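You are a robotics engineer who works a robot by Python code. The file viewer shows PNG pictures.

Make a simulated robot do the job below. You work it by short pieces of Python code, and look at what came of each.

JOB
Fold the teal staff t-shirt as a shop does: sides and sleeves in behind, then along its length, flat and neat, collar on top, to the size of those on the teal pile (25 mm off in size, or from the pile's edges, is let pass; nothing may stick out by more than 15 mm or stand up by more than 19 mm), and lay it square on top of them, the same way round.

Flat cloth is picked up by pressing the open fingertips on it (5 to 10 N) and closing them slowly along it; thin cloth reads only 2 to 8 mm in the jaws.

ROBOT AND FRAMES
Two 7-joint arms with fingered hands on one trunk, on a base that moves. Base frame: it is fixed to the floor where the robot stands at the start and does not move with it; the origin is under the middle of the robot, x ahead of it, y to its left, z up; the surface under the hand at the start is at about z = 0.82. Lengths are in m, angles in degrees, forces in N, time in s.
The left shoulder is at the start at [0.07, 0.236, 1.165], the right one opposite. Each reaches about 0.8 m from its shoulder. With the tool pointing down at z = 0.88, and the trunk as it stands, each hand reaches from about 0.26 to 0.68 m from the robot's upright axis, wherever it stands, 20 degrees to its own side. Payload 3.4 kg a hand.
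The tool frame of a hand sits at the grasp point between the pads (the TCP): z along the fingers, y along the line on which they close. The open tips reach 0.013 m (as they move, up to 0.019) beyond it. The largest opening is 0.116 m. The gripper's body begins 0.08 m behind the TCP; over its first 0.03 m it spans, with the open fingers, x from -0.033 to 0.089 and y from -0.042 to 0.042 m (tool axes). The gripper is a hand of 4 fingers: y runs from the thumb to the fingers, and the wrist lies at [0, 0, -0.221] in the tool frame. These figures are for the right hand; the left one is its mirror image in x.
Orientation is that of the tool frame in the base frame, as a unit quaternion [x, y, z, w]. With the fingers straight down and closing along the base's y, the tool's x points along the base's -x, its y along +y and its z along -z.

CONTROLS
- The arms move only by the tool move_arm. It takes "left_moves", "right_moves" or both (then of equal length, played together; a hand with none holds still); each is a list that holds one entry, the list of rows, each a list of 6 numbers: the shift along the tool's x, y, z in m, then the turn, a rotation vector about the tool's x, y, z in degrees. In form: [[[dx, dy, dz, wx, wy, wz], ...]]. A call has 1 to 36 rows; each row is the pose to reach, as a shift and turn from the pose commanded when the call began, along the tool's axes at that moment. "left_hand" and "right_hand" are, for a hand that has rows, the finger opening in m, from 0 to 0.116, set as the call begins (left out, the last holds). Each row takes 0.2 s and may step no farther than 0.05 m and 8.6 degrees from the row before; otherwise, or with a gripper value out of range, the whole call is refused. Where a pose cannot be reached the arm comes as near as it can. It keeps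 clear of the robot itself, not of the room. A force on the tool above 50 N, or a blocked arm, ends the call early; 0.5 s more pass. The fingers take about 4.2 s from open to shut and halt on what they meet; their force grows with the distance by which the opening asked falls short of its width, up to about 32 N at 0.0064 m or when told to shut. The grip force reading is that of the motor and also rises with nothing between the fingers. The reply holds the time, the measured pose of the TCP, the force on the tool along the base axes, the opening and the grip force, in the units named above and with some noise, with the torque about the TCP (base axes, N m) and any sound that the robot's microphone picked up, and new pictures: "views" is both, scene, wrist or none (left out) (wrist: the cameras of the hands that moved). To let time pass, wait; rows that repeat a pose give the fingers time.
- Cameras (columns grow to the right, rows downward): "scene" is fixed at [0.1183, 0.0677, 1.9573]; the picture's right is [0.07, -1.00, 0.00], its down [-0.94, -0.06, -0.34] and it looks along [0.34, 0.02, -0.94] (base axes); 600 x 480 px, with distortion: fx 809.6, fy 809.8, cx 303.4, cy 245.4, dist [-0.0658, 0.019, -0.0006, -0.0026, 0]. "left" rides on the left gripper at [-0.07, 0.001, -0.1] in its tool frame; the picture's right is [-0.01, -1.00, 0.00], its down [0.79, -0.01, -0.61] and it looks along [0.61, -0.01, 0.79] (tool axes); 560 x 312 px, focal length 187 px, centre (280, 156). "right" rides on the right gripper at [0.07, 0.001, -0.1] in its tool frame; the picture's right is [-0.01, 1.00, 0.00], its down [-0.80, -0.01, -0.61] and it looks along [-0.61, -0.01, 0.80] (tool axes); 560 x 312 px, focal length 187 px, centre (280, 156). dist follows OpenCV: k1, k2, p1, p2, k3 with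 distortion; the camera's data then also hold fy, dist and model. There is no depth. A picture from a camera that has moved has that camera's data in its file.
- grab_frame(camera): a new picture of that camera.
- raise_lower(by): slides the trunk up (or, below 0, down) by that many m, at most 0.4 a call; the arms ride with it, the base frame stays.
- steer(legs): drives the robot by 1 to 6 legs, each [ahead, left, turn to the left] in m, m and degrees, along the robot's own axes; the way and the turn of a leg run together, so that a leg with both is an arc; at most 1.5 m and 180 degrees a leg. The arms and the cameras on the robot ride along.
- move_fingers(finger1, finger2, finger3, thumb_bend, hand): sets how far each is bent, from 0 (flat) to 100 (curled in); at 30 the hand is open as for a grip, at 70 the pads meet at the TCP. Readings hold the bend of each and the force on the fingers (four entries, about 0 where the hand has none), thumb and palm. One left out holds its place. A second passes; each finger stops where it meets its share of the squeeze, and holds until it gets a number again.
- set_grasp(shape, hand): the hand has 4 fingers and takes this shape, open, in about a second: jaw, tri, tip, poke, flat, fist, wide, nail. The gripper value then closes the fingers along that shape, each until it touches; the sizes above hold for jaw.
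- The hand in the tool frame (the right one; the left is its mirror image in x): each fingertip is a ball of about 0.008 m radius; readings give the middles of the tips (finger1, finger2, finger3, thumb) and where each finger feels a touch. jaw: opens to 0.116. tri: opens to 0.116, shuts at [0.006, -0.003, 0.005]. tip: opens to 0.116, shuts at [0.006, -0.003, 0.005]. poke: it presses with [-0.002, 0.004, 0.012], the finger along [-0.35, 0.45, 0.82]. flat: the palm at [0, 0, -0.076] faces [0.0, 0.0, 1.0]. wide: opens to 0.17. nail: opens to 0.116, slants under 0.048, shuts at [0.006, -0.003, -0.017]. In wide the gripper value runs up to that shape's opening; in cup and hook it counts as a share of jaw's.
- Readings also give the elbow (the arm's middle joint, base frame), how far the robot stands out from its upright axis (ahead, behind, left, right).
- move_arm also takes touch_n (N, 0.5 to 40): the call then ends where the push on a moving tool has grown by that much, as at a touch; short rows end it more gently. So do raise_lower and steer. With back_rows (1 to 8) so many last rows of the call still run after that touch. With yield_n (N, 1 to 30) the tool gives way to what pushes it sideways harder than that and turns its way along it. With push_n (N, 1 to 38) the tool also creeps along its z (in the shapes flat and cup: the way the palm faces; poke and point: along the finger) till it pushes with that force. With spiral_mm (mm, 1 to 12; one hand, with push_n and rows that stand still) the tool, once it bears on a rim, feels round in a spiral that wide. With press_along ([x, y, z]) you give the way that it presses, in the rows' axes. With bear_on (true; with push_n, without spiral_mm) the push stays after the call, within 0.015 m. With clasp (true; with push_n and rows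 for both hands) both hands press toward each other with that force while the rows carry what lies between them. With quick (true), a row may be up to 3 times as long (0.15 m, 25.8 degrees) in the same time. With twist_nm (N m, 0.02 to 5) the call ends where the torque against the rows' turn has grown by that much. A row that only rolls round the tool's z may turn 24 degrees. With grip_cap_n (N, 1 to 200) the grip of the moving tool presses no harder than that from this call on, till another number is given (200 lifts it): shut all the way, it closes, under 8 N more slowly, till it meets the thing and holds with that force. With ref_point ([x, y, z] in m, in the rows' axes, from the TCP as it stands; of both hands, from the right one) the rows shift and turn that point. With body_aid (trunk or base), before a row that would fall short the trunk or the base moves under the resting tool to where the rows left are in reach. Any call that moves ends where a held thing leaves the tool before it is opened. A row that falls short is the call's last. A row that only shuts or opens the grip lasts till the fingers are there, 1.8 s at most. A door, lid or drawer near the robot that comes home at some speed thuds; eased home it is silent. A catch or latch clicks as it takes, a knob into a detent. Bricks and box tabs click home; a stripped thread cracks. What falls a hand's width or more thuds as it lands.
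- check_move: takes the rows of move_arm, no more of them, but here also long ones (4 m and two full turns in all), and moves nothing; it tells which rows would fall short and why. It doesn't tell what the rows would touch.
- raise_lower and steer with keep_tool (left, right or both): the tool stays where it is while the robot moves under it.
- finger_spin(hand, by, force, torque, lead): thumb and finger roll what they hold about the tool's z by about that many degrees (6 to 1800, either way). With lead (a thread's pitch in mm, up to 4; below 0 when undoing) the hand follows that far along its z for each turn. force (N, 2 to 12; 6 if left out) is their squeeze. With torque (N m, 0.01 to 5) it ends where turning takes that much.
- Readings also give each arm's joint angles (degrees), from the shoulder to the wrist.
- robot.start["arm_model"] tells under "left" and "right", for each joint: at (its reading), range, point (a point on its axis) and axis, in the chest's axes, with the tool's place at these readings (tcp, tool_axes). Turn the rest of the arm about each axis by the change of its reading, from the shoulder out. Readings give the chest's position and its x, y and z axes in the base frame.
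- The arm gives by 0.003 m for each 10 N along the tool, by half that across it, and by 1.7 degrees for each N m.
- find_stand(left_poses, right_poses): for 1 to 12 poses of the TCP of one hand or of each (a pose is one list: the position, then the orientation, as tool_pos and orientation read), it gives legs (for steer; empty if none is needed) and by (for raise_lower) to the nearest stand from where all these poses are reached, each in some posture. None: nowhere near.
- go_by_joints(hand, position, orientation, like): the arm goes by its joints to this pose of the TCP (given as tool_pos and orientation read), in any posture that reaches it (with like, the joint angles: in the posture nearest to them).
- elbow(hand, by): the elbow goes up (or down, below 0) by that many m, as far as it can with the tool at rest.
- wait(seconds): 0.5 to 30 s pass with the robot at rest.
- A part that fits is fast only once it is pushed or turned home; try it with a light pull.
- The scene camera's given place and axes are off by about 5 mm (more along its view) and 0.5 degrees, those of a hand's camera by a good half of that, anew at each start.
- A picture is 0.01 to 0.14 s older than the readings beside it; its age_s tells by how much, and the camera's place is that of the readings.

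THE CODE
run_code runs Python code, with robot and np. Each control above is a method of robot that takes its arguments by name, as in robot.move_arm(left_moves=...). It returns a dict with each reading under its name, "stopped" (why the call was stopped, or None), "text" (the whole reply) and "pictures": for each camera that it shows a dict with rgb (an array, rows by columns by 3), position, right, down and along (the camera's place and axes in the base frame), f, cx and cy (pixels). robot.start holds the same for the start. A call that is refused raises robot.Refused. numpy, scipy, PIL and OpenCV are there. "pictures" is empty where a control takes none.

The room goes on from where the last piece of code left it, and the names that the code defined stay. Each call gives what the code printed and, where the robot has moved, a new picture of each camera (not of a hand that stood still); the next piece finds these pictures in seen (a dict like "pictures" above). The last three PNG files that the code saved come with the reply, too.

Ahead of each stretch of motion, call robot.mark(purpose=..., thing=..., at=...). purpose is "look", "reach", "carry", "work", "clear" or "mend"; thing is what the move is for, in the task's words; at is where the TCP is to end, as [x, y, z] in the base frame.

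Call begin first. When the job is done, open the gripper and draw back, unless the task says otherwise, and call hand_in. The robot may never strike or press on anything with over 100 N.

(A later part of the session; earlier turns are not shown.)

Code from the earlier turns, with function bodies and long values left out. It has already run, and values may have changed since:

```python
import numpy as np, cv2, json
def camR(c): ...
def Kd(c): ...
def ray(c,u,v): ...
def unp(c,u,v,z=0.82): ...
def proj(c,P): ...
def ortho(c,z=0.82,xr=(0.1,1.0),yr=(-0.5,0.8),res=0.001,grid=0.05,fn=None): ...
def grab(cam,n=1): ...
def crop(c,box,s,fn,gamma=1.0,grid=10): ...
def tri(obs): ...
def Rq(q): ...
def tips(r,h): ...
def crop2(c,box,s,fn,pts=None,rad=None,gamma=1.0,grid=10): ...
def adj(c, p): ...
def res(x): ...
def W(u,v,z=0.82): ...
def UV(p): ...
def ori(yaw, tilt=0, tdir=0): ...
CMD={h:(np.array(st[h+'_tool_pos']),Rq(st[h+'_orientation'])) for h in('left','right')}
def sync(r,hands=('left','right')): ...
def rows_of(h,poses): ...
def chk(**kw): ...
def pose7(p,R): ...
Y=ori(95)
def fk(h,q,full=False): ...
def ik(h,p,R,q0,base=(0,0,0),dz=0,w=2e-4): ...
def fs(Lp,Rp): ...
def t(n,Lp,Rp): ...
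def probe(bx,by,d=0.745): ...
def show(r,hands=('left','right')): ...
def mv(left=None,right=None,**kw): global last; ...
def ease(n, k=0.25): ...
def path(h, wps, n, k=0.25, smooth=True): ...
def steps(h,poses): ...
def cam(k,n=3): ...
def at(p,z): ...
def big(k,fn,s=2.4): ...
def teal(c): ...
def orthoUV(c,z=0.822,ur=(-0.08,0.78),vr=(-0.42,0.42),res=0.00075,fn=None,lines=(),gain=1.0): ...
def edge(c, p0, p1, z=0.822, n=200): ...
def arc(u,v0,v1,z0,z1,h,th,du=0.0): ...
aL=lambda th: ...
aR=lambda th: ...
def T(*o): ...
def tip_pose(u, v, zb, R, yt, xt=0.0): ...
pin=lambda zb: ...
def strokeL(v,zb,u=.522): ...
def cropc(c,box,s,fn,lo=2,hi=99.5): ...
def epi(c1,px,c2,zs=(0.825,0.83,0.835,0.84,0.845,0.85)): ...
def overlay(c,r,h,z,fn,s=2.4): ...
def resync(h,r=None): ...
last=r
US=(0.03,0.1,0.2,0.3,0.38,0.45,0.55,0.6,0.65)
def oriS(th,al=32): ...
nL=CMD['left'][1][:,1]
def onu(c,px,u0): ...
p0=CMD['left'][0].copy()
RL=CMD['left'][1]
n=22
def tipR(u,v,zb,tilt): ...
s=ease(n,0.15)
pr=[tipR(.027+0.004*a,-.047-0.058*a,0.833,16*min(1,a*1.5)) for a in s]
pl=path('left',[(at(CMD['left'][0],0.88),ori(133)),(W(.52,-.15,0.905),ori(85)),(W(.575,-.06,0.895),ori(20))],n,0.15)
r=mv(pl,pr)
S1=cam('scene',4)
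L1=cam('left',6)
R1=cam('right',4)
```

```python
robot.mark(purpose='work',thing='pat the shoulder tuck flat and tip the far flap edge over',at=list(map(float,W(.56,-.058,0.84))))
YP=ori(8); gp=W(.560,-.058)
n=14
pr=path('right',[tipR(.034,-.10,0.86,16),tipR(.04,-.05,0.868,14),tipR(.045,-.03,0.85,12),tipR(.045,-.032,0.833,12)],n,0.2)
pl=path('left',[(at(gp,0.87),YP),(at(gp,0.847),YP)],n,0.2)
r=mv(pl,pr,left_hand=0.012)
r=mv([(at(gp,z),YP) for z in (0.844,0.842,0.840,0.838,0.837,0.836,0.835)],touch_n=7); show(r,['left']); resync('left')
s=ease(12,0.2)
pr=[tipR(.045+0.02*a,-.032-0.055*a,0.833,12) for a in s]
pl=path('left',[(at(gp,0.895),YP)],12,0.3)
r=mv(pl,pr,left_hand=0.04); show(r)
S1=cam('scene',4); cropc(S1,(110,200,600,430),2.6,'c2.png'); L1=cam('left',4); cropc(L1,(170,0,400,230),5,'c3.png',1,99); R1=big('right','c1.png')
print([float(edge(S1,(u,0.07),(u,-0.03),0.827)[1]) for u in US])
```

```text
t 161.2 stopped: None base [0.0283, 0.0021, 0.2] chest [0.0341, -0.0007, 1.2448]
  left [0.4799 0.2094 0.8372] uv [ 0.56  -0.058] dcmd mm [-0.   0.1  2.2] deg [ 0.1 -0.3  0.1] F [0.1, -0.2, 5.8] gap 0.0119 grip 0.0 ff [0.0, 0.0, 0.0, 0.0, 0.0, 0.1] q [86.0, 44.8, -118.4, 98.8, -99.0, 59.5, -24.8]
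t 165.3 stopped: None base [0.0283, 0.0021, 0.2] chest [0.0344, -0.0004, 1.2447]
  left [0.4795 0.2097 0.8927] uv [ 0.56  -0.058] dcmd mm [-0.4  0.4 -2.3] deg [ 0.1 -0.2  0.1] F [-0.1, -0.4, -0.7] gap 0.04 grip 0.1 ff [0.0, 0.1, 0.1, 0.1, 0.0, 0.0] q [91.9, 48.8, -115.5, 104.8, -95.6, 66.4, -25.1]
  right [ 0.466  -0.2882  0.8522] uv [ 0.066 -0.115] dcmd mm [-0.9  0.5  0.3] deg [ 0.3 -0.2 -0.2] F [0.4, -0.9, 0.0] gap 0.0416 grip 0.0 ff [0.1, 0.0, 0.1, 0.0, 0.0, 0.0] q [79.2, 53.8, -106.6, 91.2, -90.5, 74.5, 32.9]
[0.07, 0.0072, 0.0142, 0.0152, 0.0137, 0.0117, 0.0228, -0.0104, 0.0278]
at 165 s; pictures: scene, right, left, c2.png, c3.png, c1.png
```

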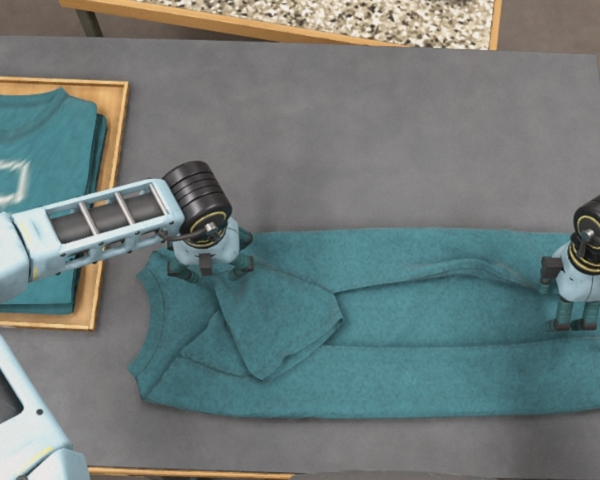

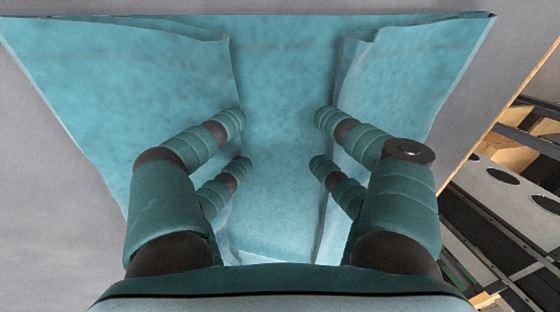

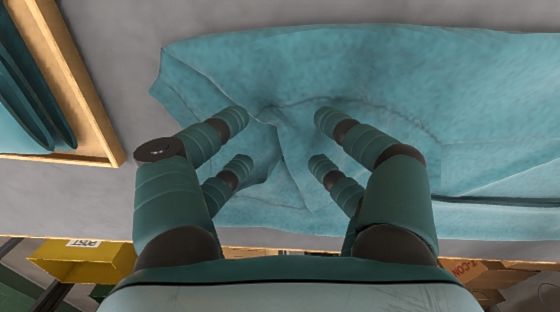

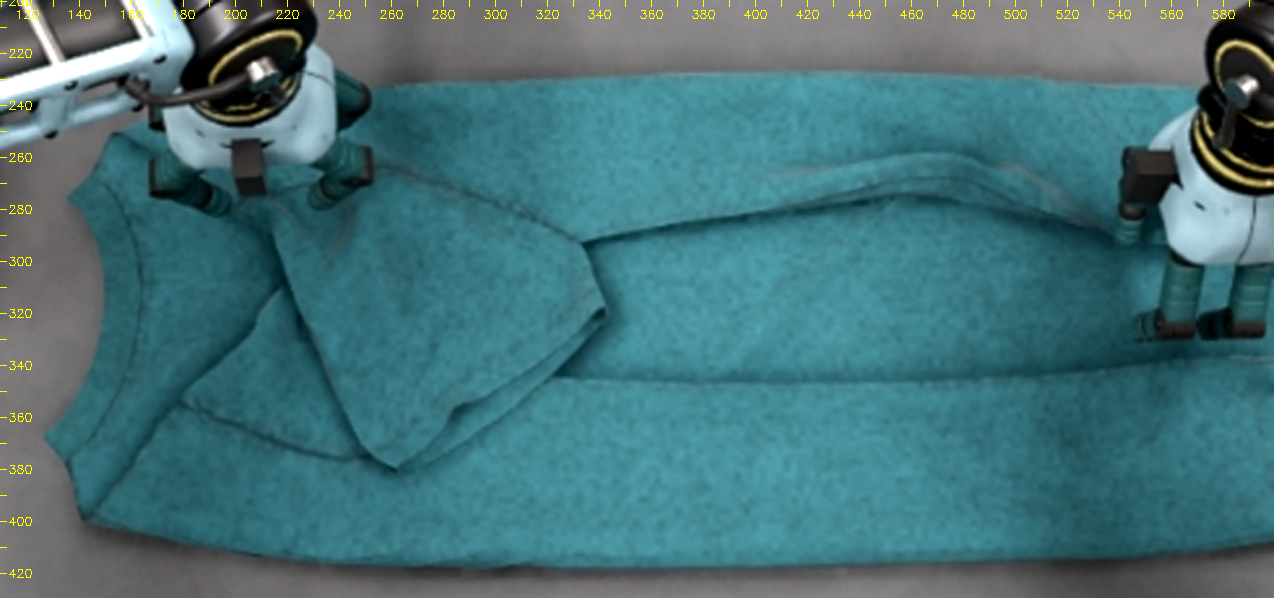

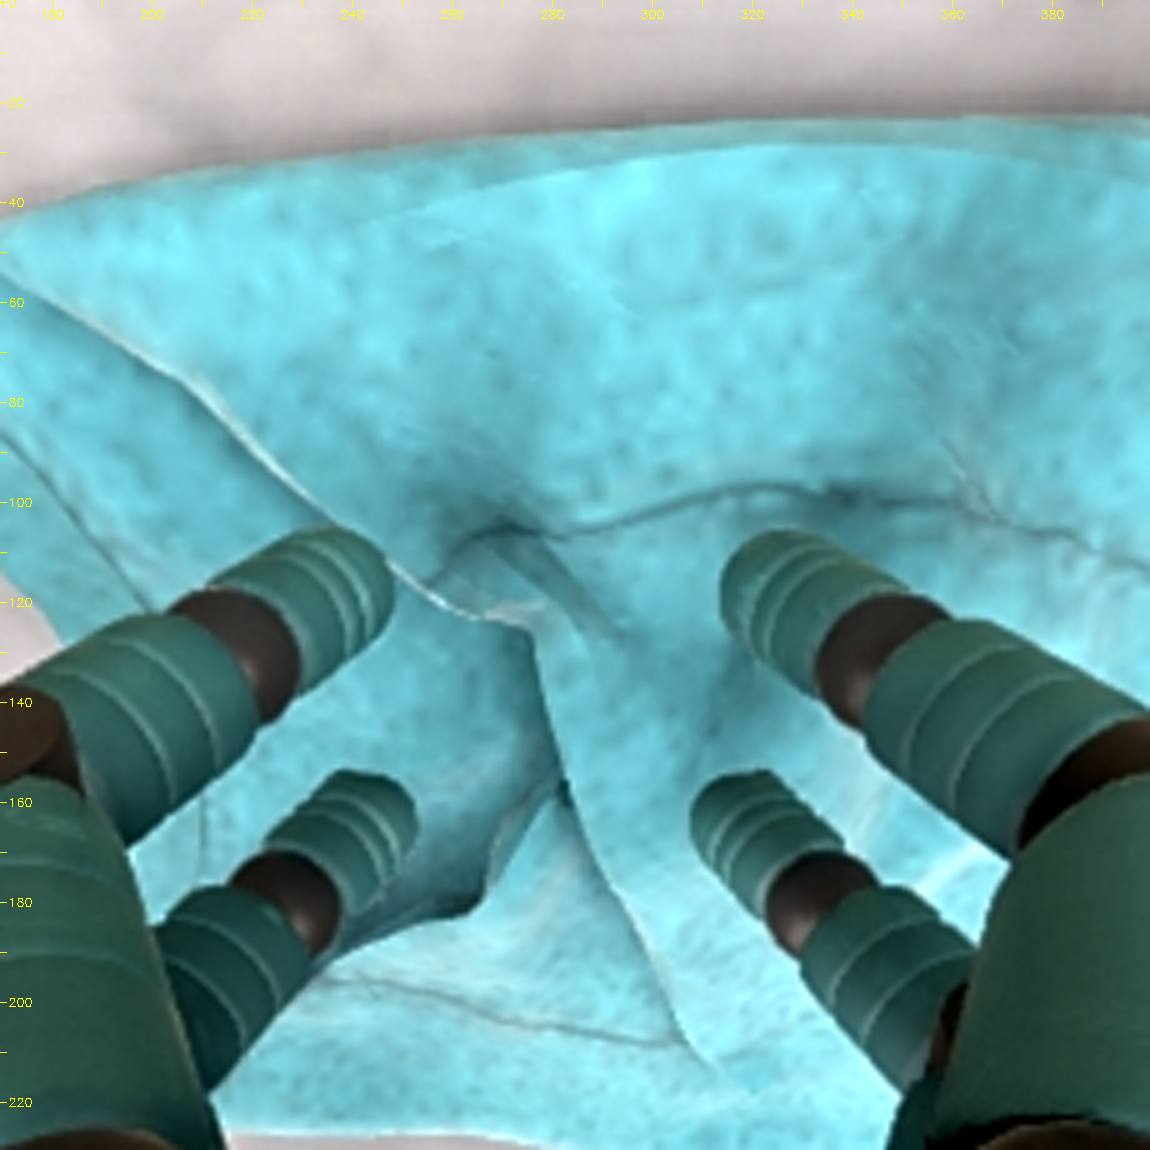

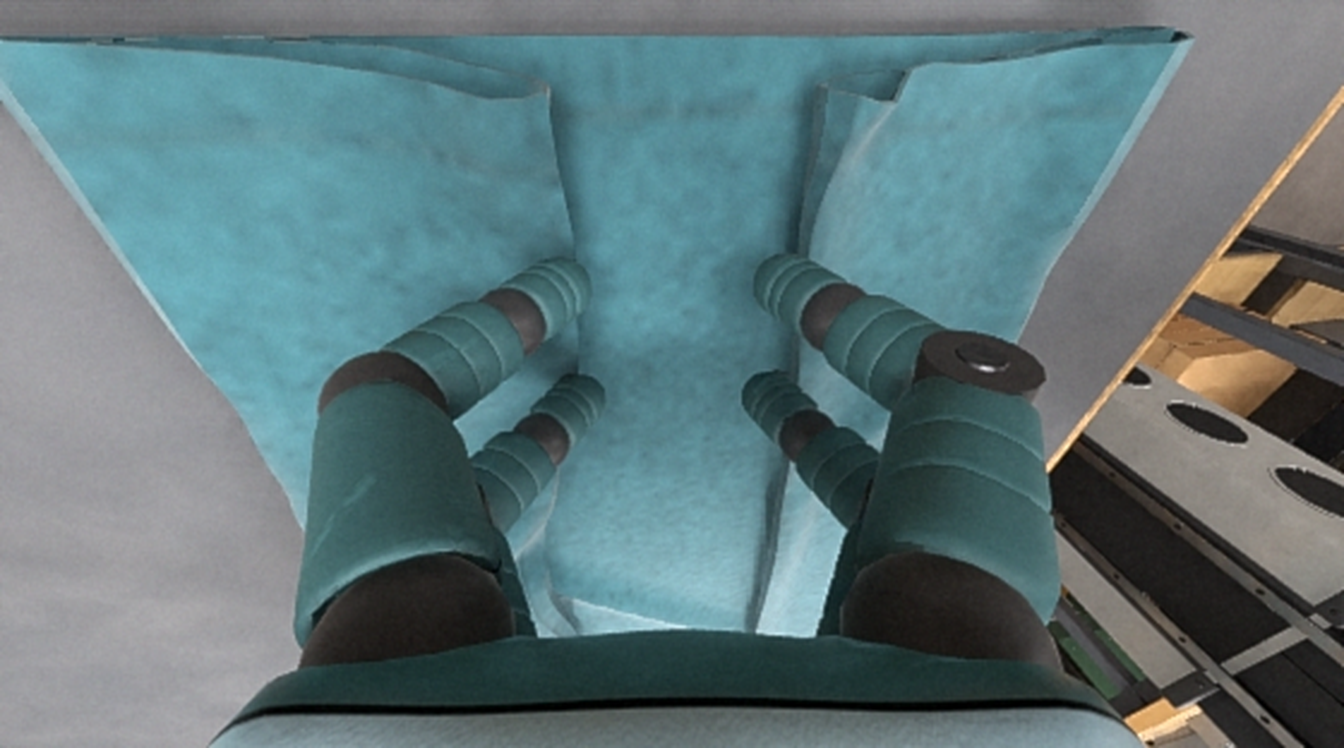

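```python
robot.mark(purpose='work',thing='smooth the far flap edge flat',at=list(map(float,W(.29,-.115,0.852))))
pr=path('right',[tipR(.068,-.058,0.834,12),tipR(.11,-.05,0.832,12),tipR(.17,-.052,0.832,12),tipR(.215,-.066,0.833,12),tipR(.255,-.088,0.833,12)],20,0.15)
r=mv(None,pr); show(r,['right'])
S1=cam('scene',4); cropc(S1,(110,200,600,430),2.6,'c2.png'); R1=big('right','c1.png')
print([float(edge(S1,(u,0.07),(u,-0.03),0.827)[1]) for u in US])
```

```text
t 169.7 stopped: None base [0.0283, 0.0021, 0.2] chest [0.0347, 0.0004, 1.2457]
  right [ 0.4487 -0.0986  0.8521] uv [ 0.256 -0.116] dcmd mm [-0.7  0.9  0.2] deg [ 0.1 -0.2 -0.2] F [0.2, -1.2, 0.2] gap 0.0413 grip 0.2 ff [0.0, 0.0, 0.0, 0.1, 0.0, 0.0] q [77.7, 28.2, -105.5, 90.0, -91.0, 74.9, 57.5]
[0.07, 0.0459, 0.07, 0.0167, 0.0137, 0.0117, 0.0243, -0.0104, 0.0283]
at 170 s; pictures: scene, right, c2.png, c1.png
```

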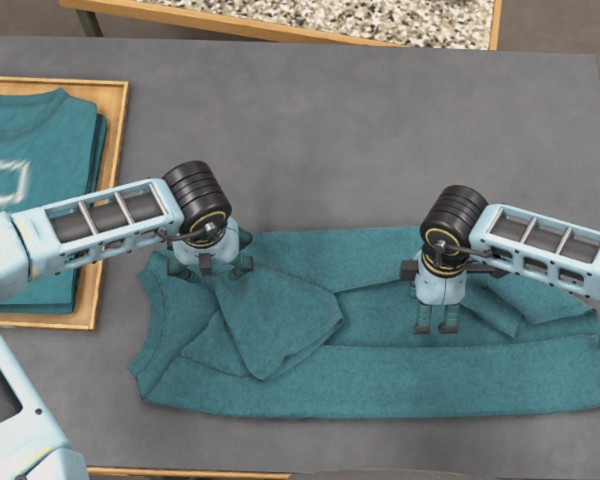

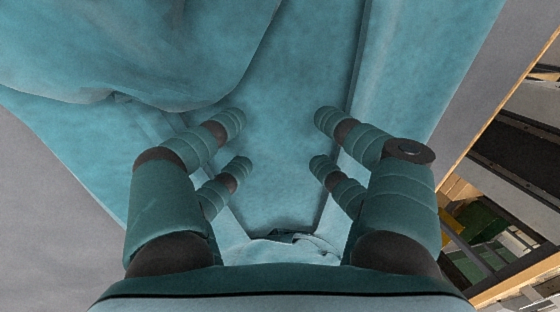

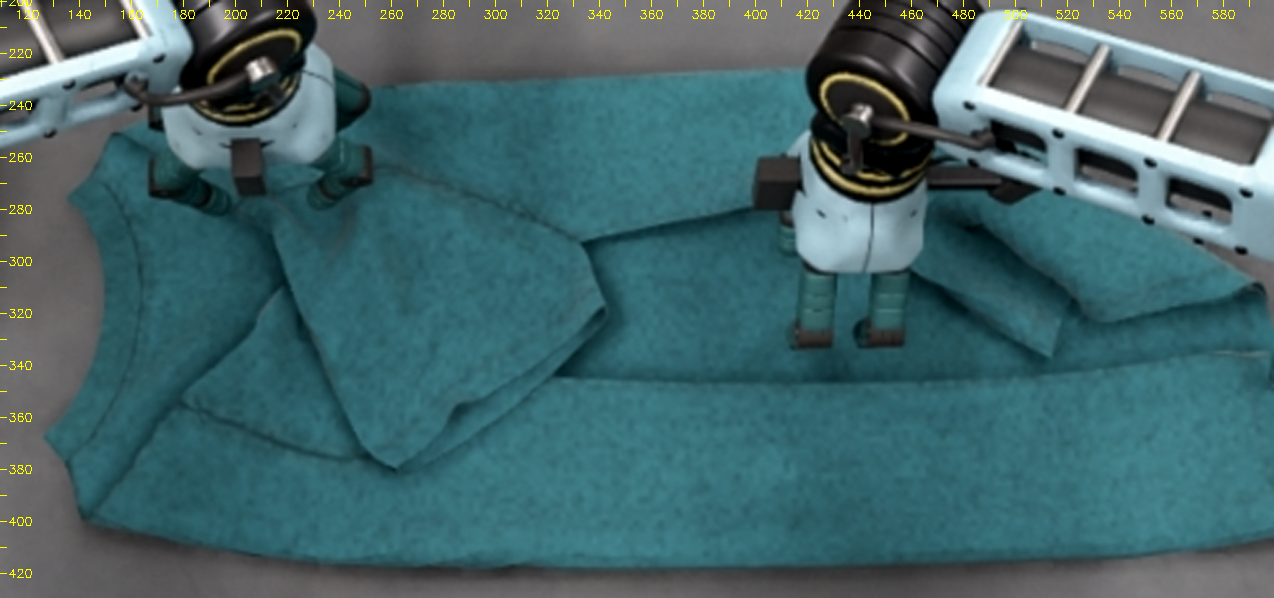

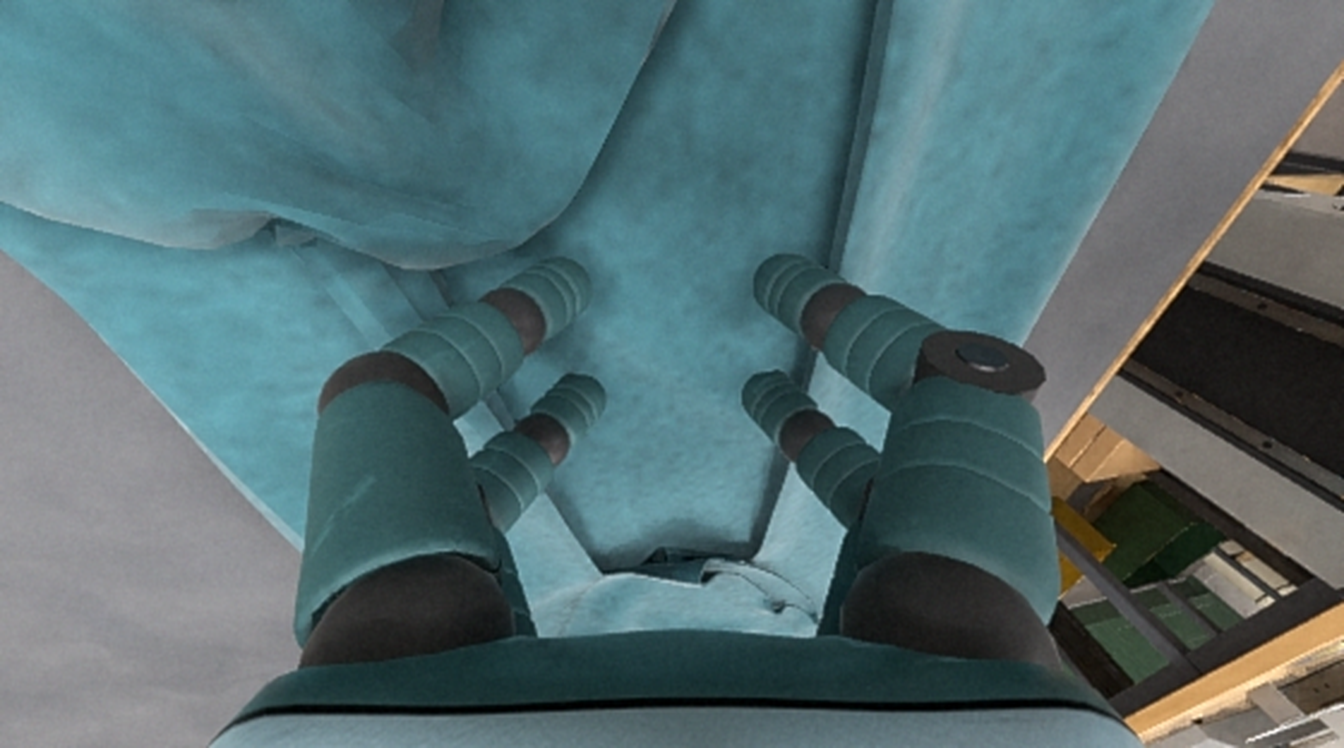

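```python
robot.mark(purpose='mend',thing='bunched far hem corner of the teal t-shirt',at=list(map(float,W(.02,-.08,0.97))))
pr=path('right',[(CMD['right'][0]+[0,0,0.04],CMD['right'][1]),(W(.15,-.10,0.95),ori(95,5,185)),(W(.02,-.08,0.97),Y)],14,0.2)
r=mv(None,pr); show(r,['right'])
S1=cam('scene',6); cropc(S1,(380,200,600,430),5,'c2.png'); R1=big('right','c1.png')
orthoUV(R1,0.827,(-0.04,0.36),(-0.3,0.06),0.0004,'c3.png',gain=1.6);
```

```text
t 173.1 stopped: None base [0.0283, 0.0021, 0.2] chest [0.0343, -0.0008, 1.2448]
  right [ 0.5039 -0.3305  0.9701] uv [ 0.02  -0.081] dcmd mm [-1.2  0.   0.1] deg [ 0.3 -0.1 -0.2] F [0.0, 0.5, -0.1] gap 0.0413 grip 0.0 ff [0.1, 0.0, 0.1, 0.0, 0.0, 0.0] q [91.6, 66.7, -101.0, 100.7, -91.0, 80.1, 29.4]
at 173 s; pictures: scene, right, c2.png, c1.png, c3.png
```

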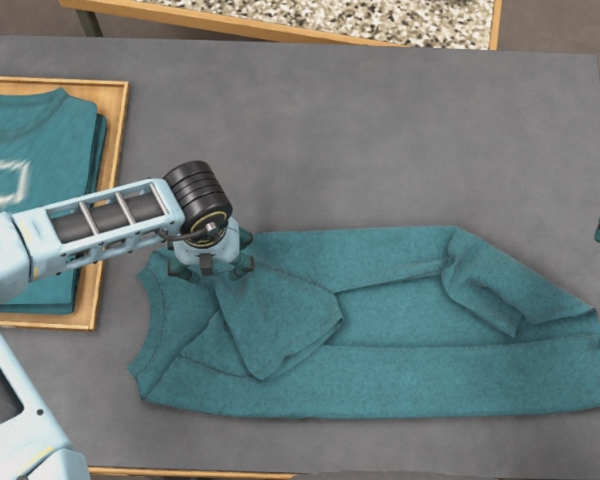

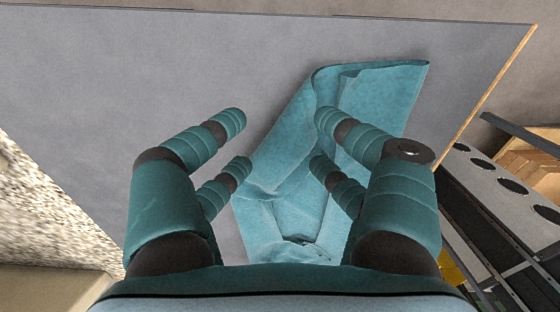

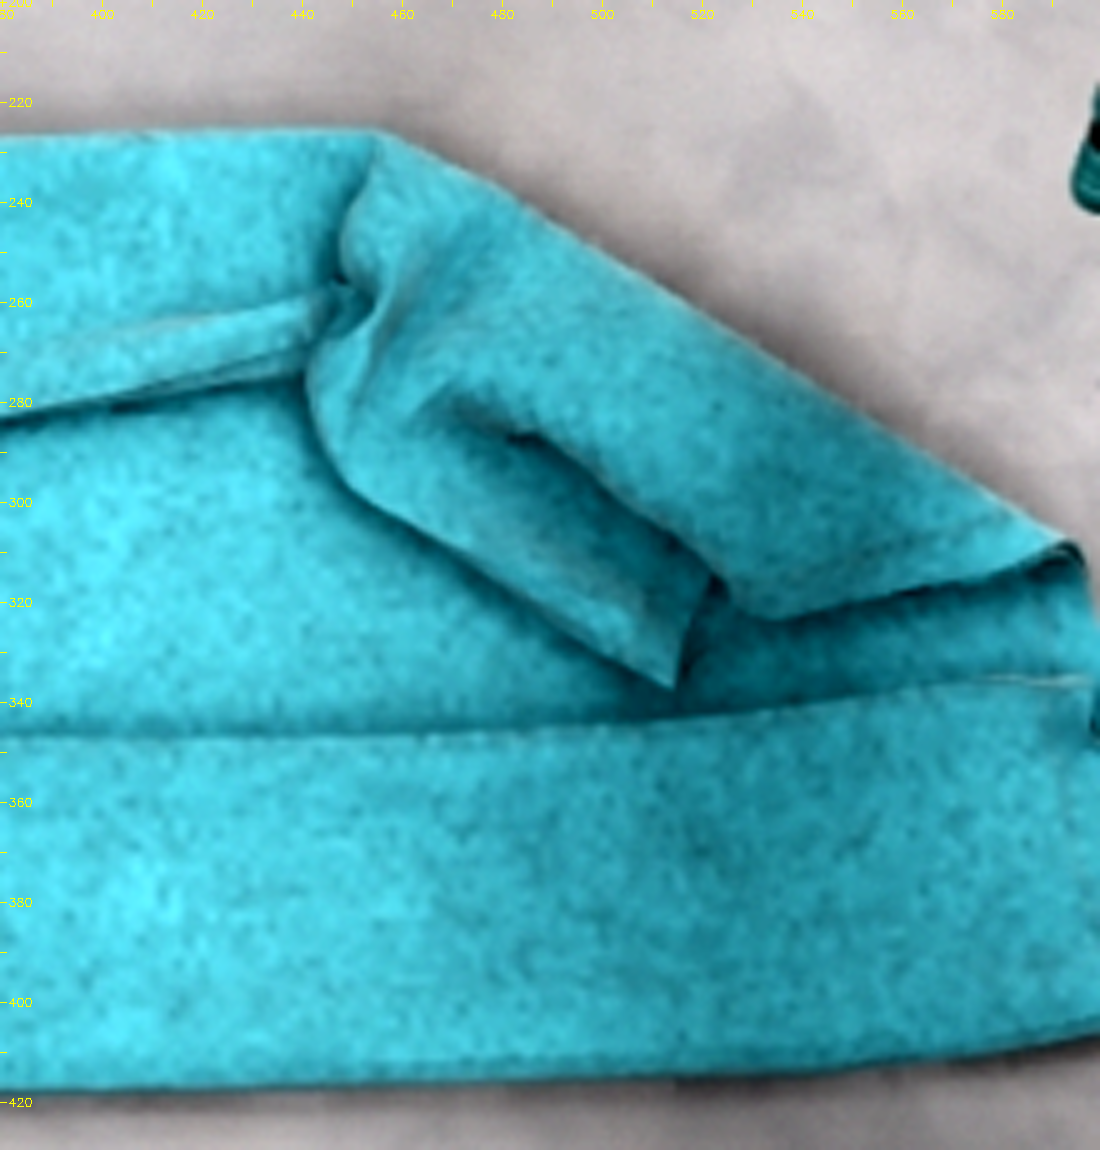

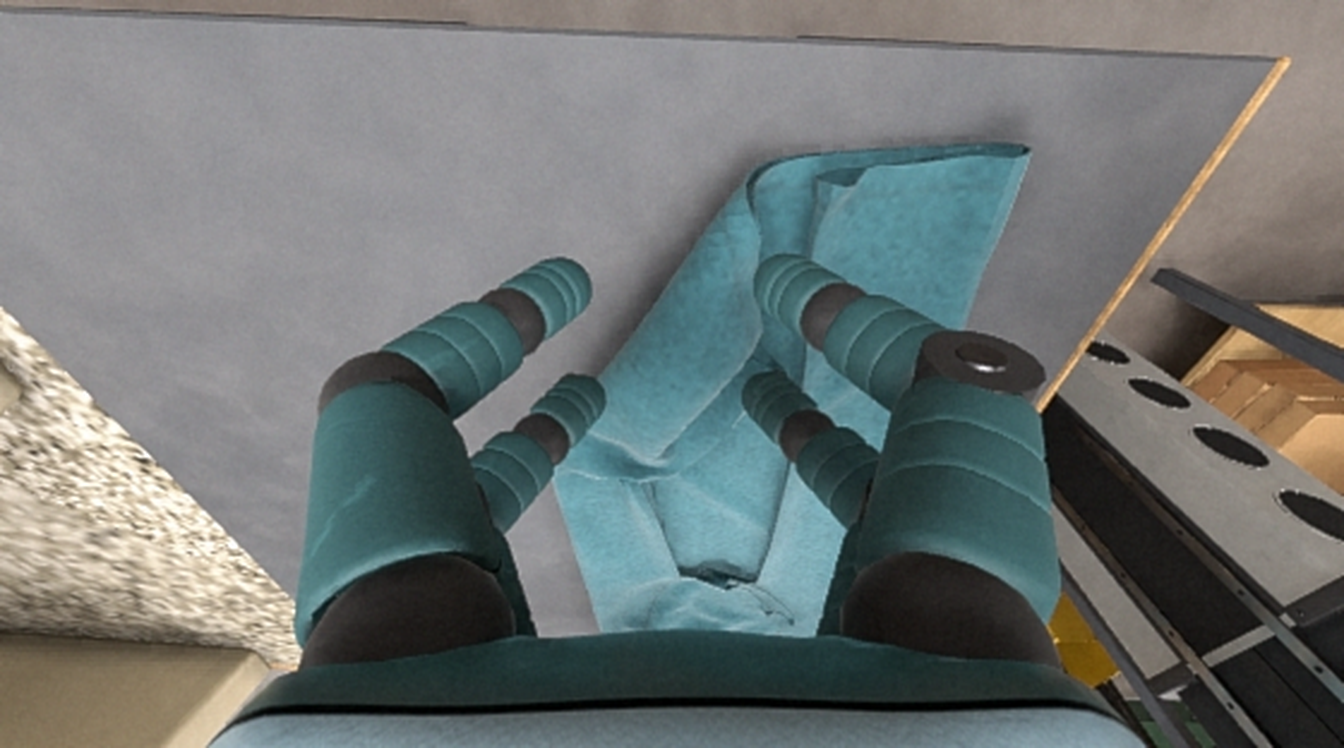

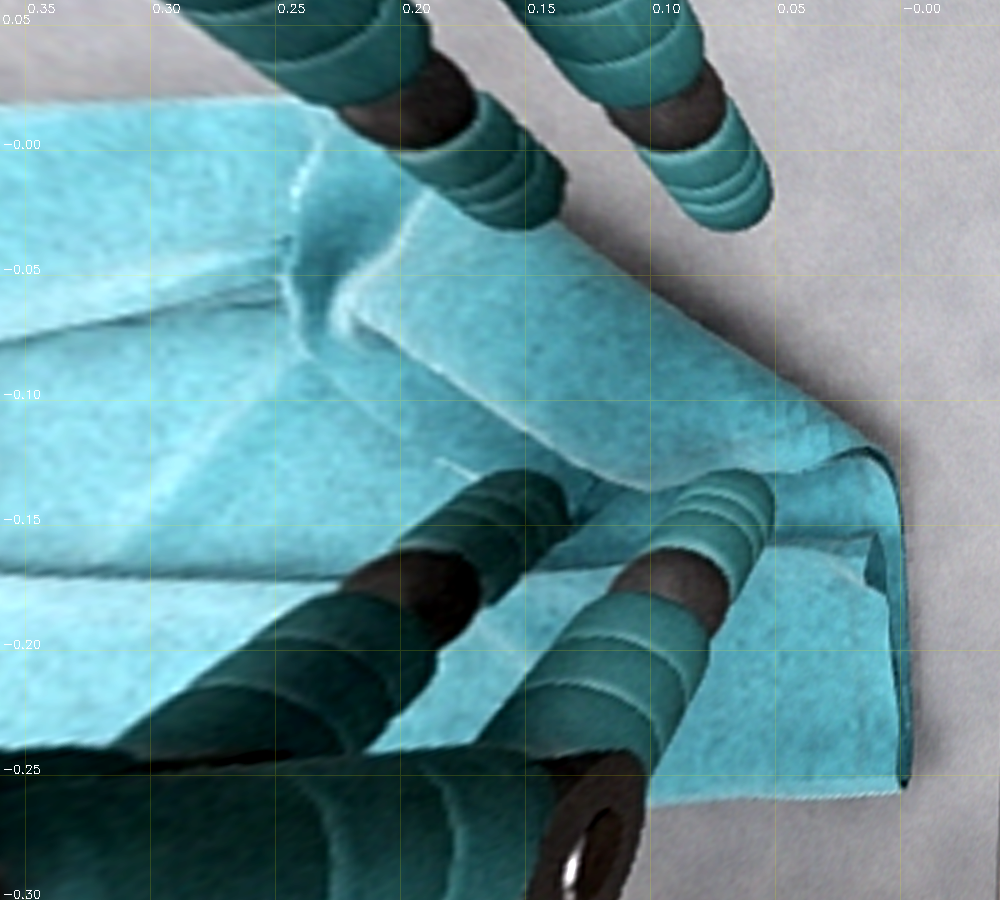

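```python
for px in [(514,337),(522,314),(450,297),(480,316),(535,323),(500,298),(485,286)]: print(px,UV(unp(S1,*px,0.83)).round(3))
YC=ori(63); gc=W(.135,-.127)
pr=path('right',[(W(.10,-.12,0.925),ori(72)),(at(gc,0.885),YC)],11)
r=mv(None,pr,right_hand=0.028); show(r,['right'])
Sb=S1; R1=cam('right',5); overlay(R1,r,'right',0.826,'c1.png'); cropc(R1,(190,20,380,200),6,'c2.png',1,99)
```

```text
(514, 337) [ 0.131 -0.156]
(522, 314) [ 0.116 -0.122]
(450, 297) [ 0.219 -0.095]
(480, 316) [ 0.178 -0.124]
(535, 323) [ 0.098 -0.136]
(500, 298) [ 0.146 -0.098]
(485, 286) [ 0.166 -0.079]
t 175.8 stopped: None base [0.0283, 0.0021, 0.2] chest [0.0344, -0.0002, 1.2453]
  right [ 0.4475 -0.2195  0.8848] uv [ 0.136 -0.128] dcmd mm [-0.7  0.6 -0.2] deg [ 0.3 -0.2 -0.1] F [-0.2, -0.4, 0.0] gap 0.0284 grip 0.1 ff [0.0, 0.1, 0.0, 0.0, 0.0, 0.1] q [82.2, 56.7, -106.4, 112.5, -103.5, 70.3, 86.0]
at 176 s; pictures: scene, right, c1.png, c2.png
```

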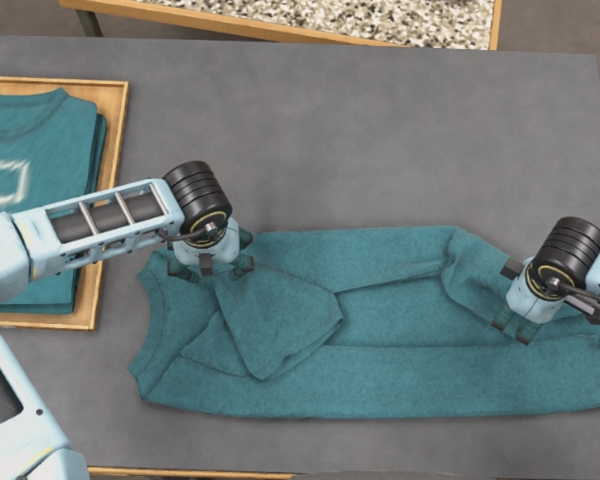

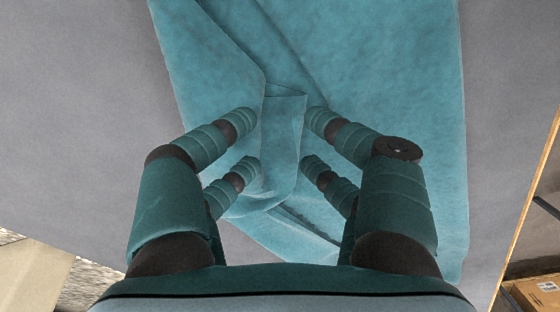

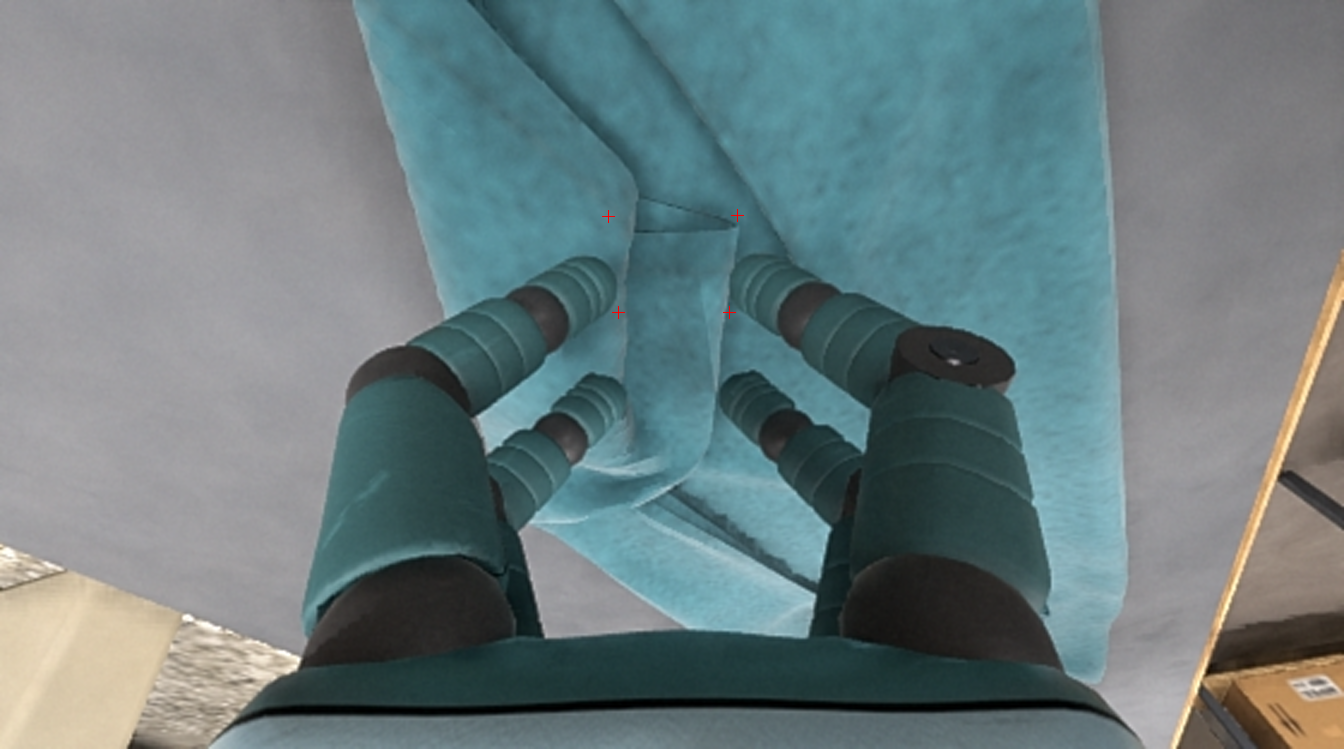

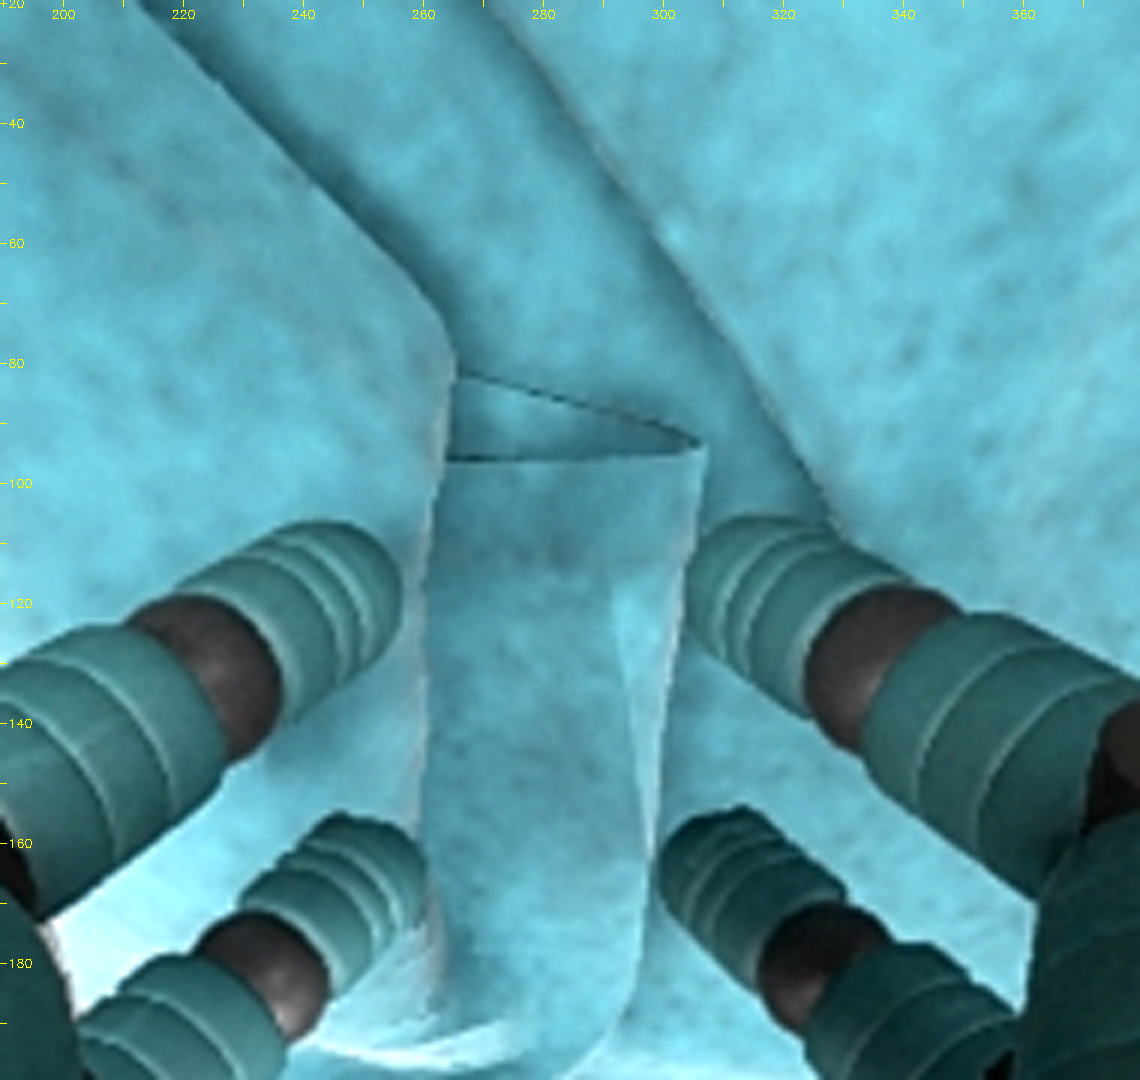

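```python
pc=T((Sb,(514,337.5)),(R1,(307,94)))
T((Sb,(530,322)),(R1,(264,76)))
T((Sb,(450,297)),(R1,(294,184)))
for px in [(307,94),(303,120),(299,155),(264,96),(261,120),(260,155)]:
    print(px,[(z,(YC.T@(unp(R1,*px,z)-np.array(last['right_tool_pos'])))[:2].round(4).tolist()) for z in (0.826,0.835,0.845)])
```

```text
[ 0.1321 -0.1565] z 0.8326 [[-0.3, -0.8], [1.1, -1.2]]
[ 0.1038 -0.133 ] z 0.8255 [[-0.0, -0.2], [0.3, -0.3]]
[ 0.2193 -0.0942] z 0.8296 [[0.1, -0.5], [0.5, -0.3]]
(307, 94) [(0.826, [0.015, 0.0227]), (0.835, [0.0181, 0.0214]), (0.845, [0.0217, 0.02])]
(303, 120) [(0.826, [-0.009, 0.0209]), (0.835, [-0.0045, 0.0197]), (0.845, [0.0006, 0.0184])]
(299, 155) [(0.826, [-0.0494, 0.0194]), (0.835, [-0.0426, 0.0183]), (0.845, [-0.0349, 0.017])]
(264, 96) [(0.826, [0.0136, -0.0136]), (0.835, [0.0169, -0.0128]), (0.845, [0.0205, -0.0119])]
(261, 120) [(0.826, [-0.0086, -0.0177]), (0.835, [-0.0041, -0.0167]), (0.845, [0.0009, -0.0155])]
(260, 155) [(0.826, [-0.049, -0.0216]), (0.835, [-0.0422, -0.0203]), (0.845, [-0.0346, -0.0189])]
at 176 s; pictures: none, as the robot has not moved
```

```python
g=np.array(last['right_tool_pos'])+YC@np.array([-0.012,0.0135,0])+[0.0007,-0.0006,0]
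az=np.degrees(np.arctan2(YC[1,1],YC[0,1])); YC2=ori(63,2,az)
print((YC2@np.array([0,0.019,0]))[2])
pr=path('right',[(at(g,0.865),YC2),(at(g,0.846),YC2)],7)
r=mv(None,pr,right_hand=0.023)
r=mv(None,[(at(g,z),YC2) for z in (0.843,0.841,0.8395,0.838,0.837,0.836,0.835)],touch_n=3); show(r,['right'])
CMD['right']=(at(g,r['right_tool_pos'][2]),YC2)
R1=big('right','c1.png'); print(tips(r,'right').round(4))
```

```text
0.0006630904373475183
t 179.5 stopped: stopped in row 7 (right hand): the force on the tool changed by as much as was asked; the commanded pose now lies on the row's line, as far along as the tool got base [0.0283, 0.0021, 0.2] chest [0.0341, -0.0001, 1.2453]
  right [ 0.4408 -0.2024  0.8388] uv [ 0.153 -0.133] dcmd mm [-0.8  0.9  3.8] deg [-0.1 -0.1 -0.1] F [-0.3, -0.5, 2.0] gap 0.0238 grip 0.2 ff [0.0, 0.0, 0.1, 0.0, 0.1, 0.0] q [76.5, 51.3, -107.5, 106.9, -105.7, 66.1, 87.2]
[[ 0.414  -0.2107  0.8344]
 [ 0.4318 -0.1777  0.8359]
 [ 0.4671 -0.1952  0.8327]
 [ 0.449  -0.2281  0.8321]]
at 179 s; pictures: scene, right, c1.png
```

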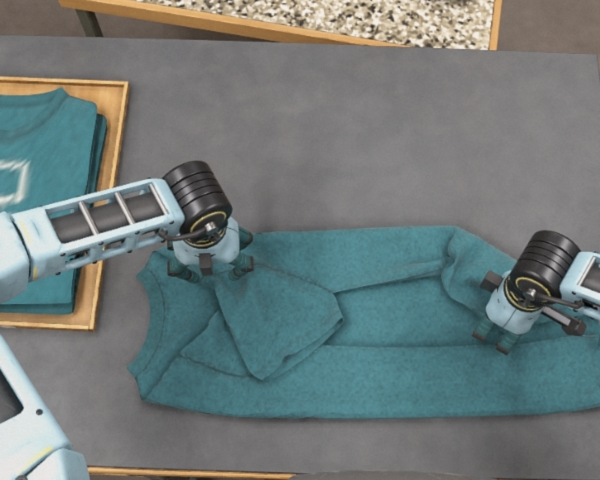

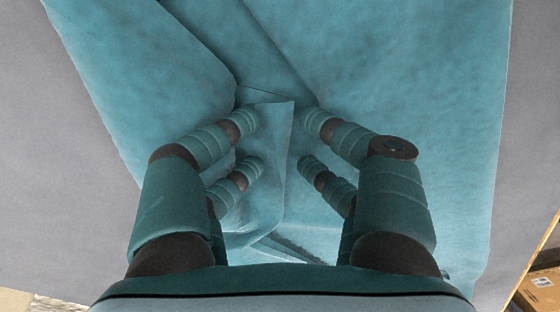

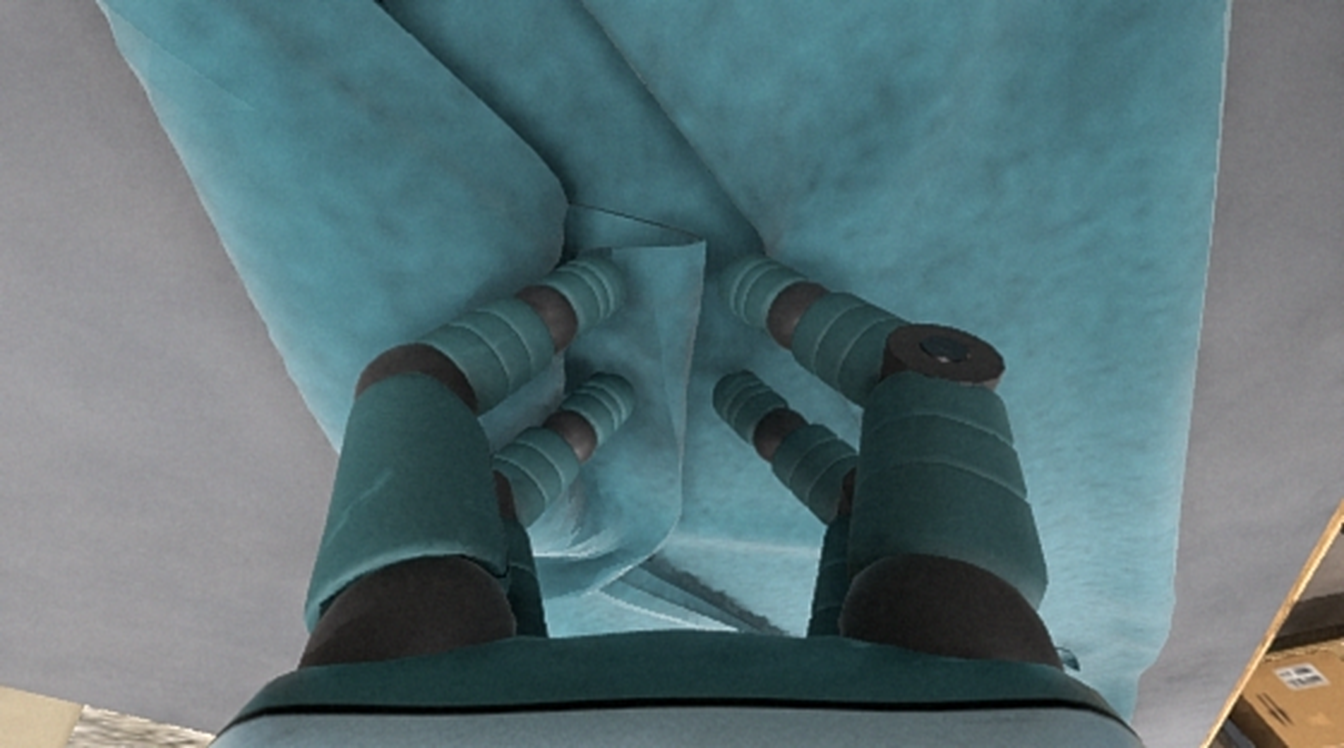

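```python
import time
print(CMD)
cs=cam('scene',4)
orthoUV(cs,0.825,(-0.08,0.78),(-0.36,0.12),0.0008,'s0.png')
big('right','r0.png')
```

```text
{'left': (array([0.47991349, 0.209314  , 0.895     ]), array([[-0.99026807, -0.1391731 ,  0.        ],
       [-0.1391731 ,  0.99026807,  0.        ],
       [-0.        ,  0.        , -1.        ]])), 'right': (array([ 0.4416193 , -0.20327905,  0.8388    ]), array([[-4.53990500e-01, -8.90463747e-01, -3.10956793e-02],
       [-8.91006524e-01,  4.53713941e-01,  1.58440399e-02],
       [-2.32879548e-18,  3.48994967e-02, -9.99390827e-01]]))}
at 179 s; pictures: s0.png, r0.png
```

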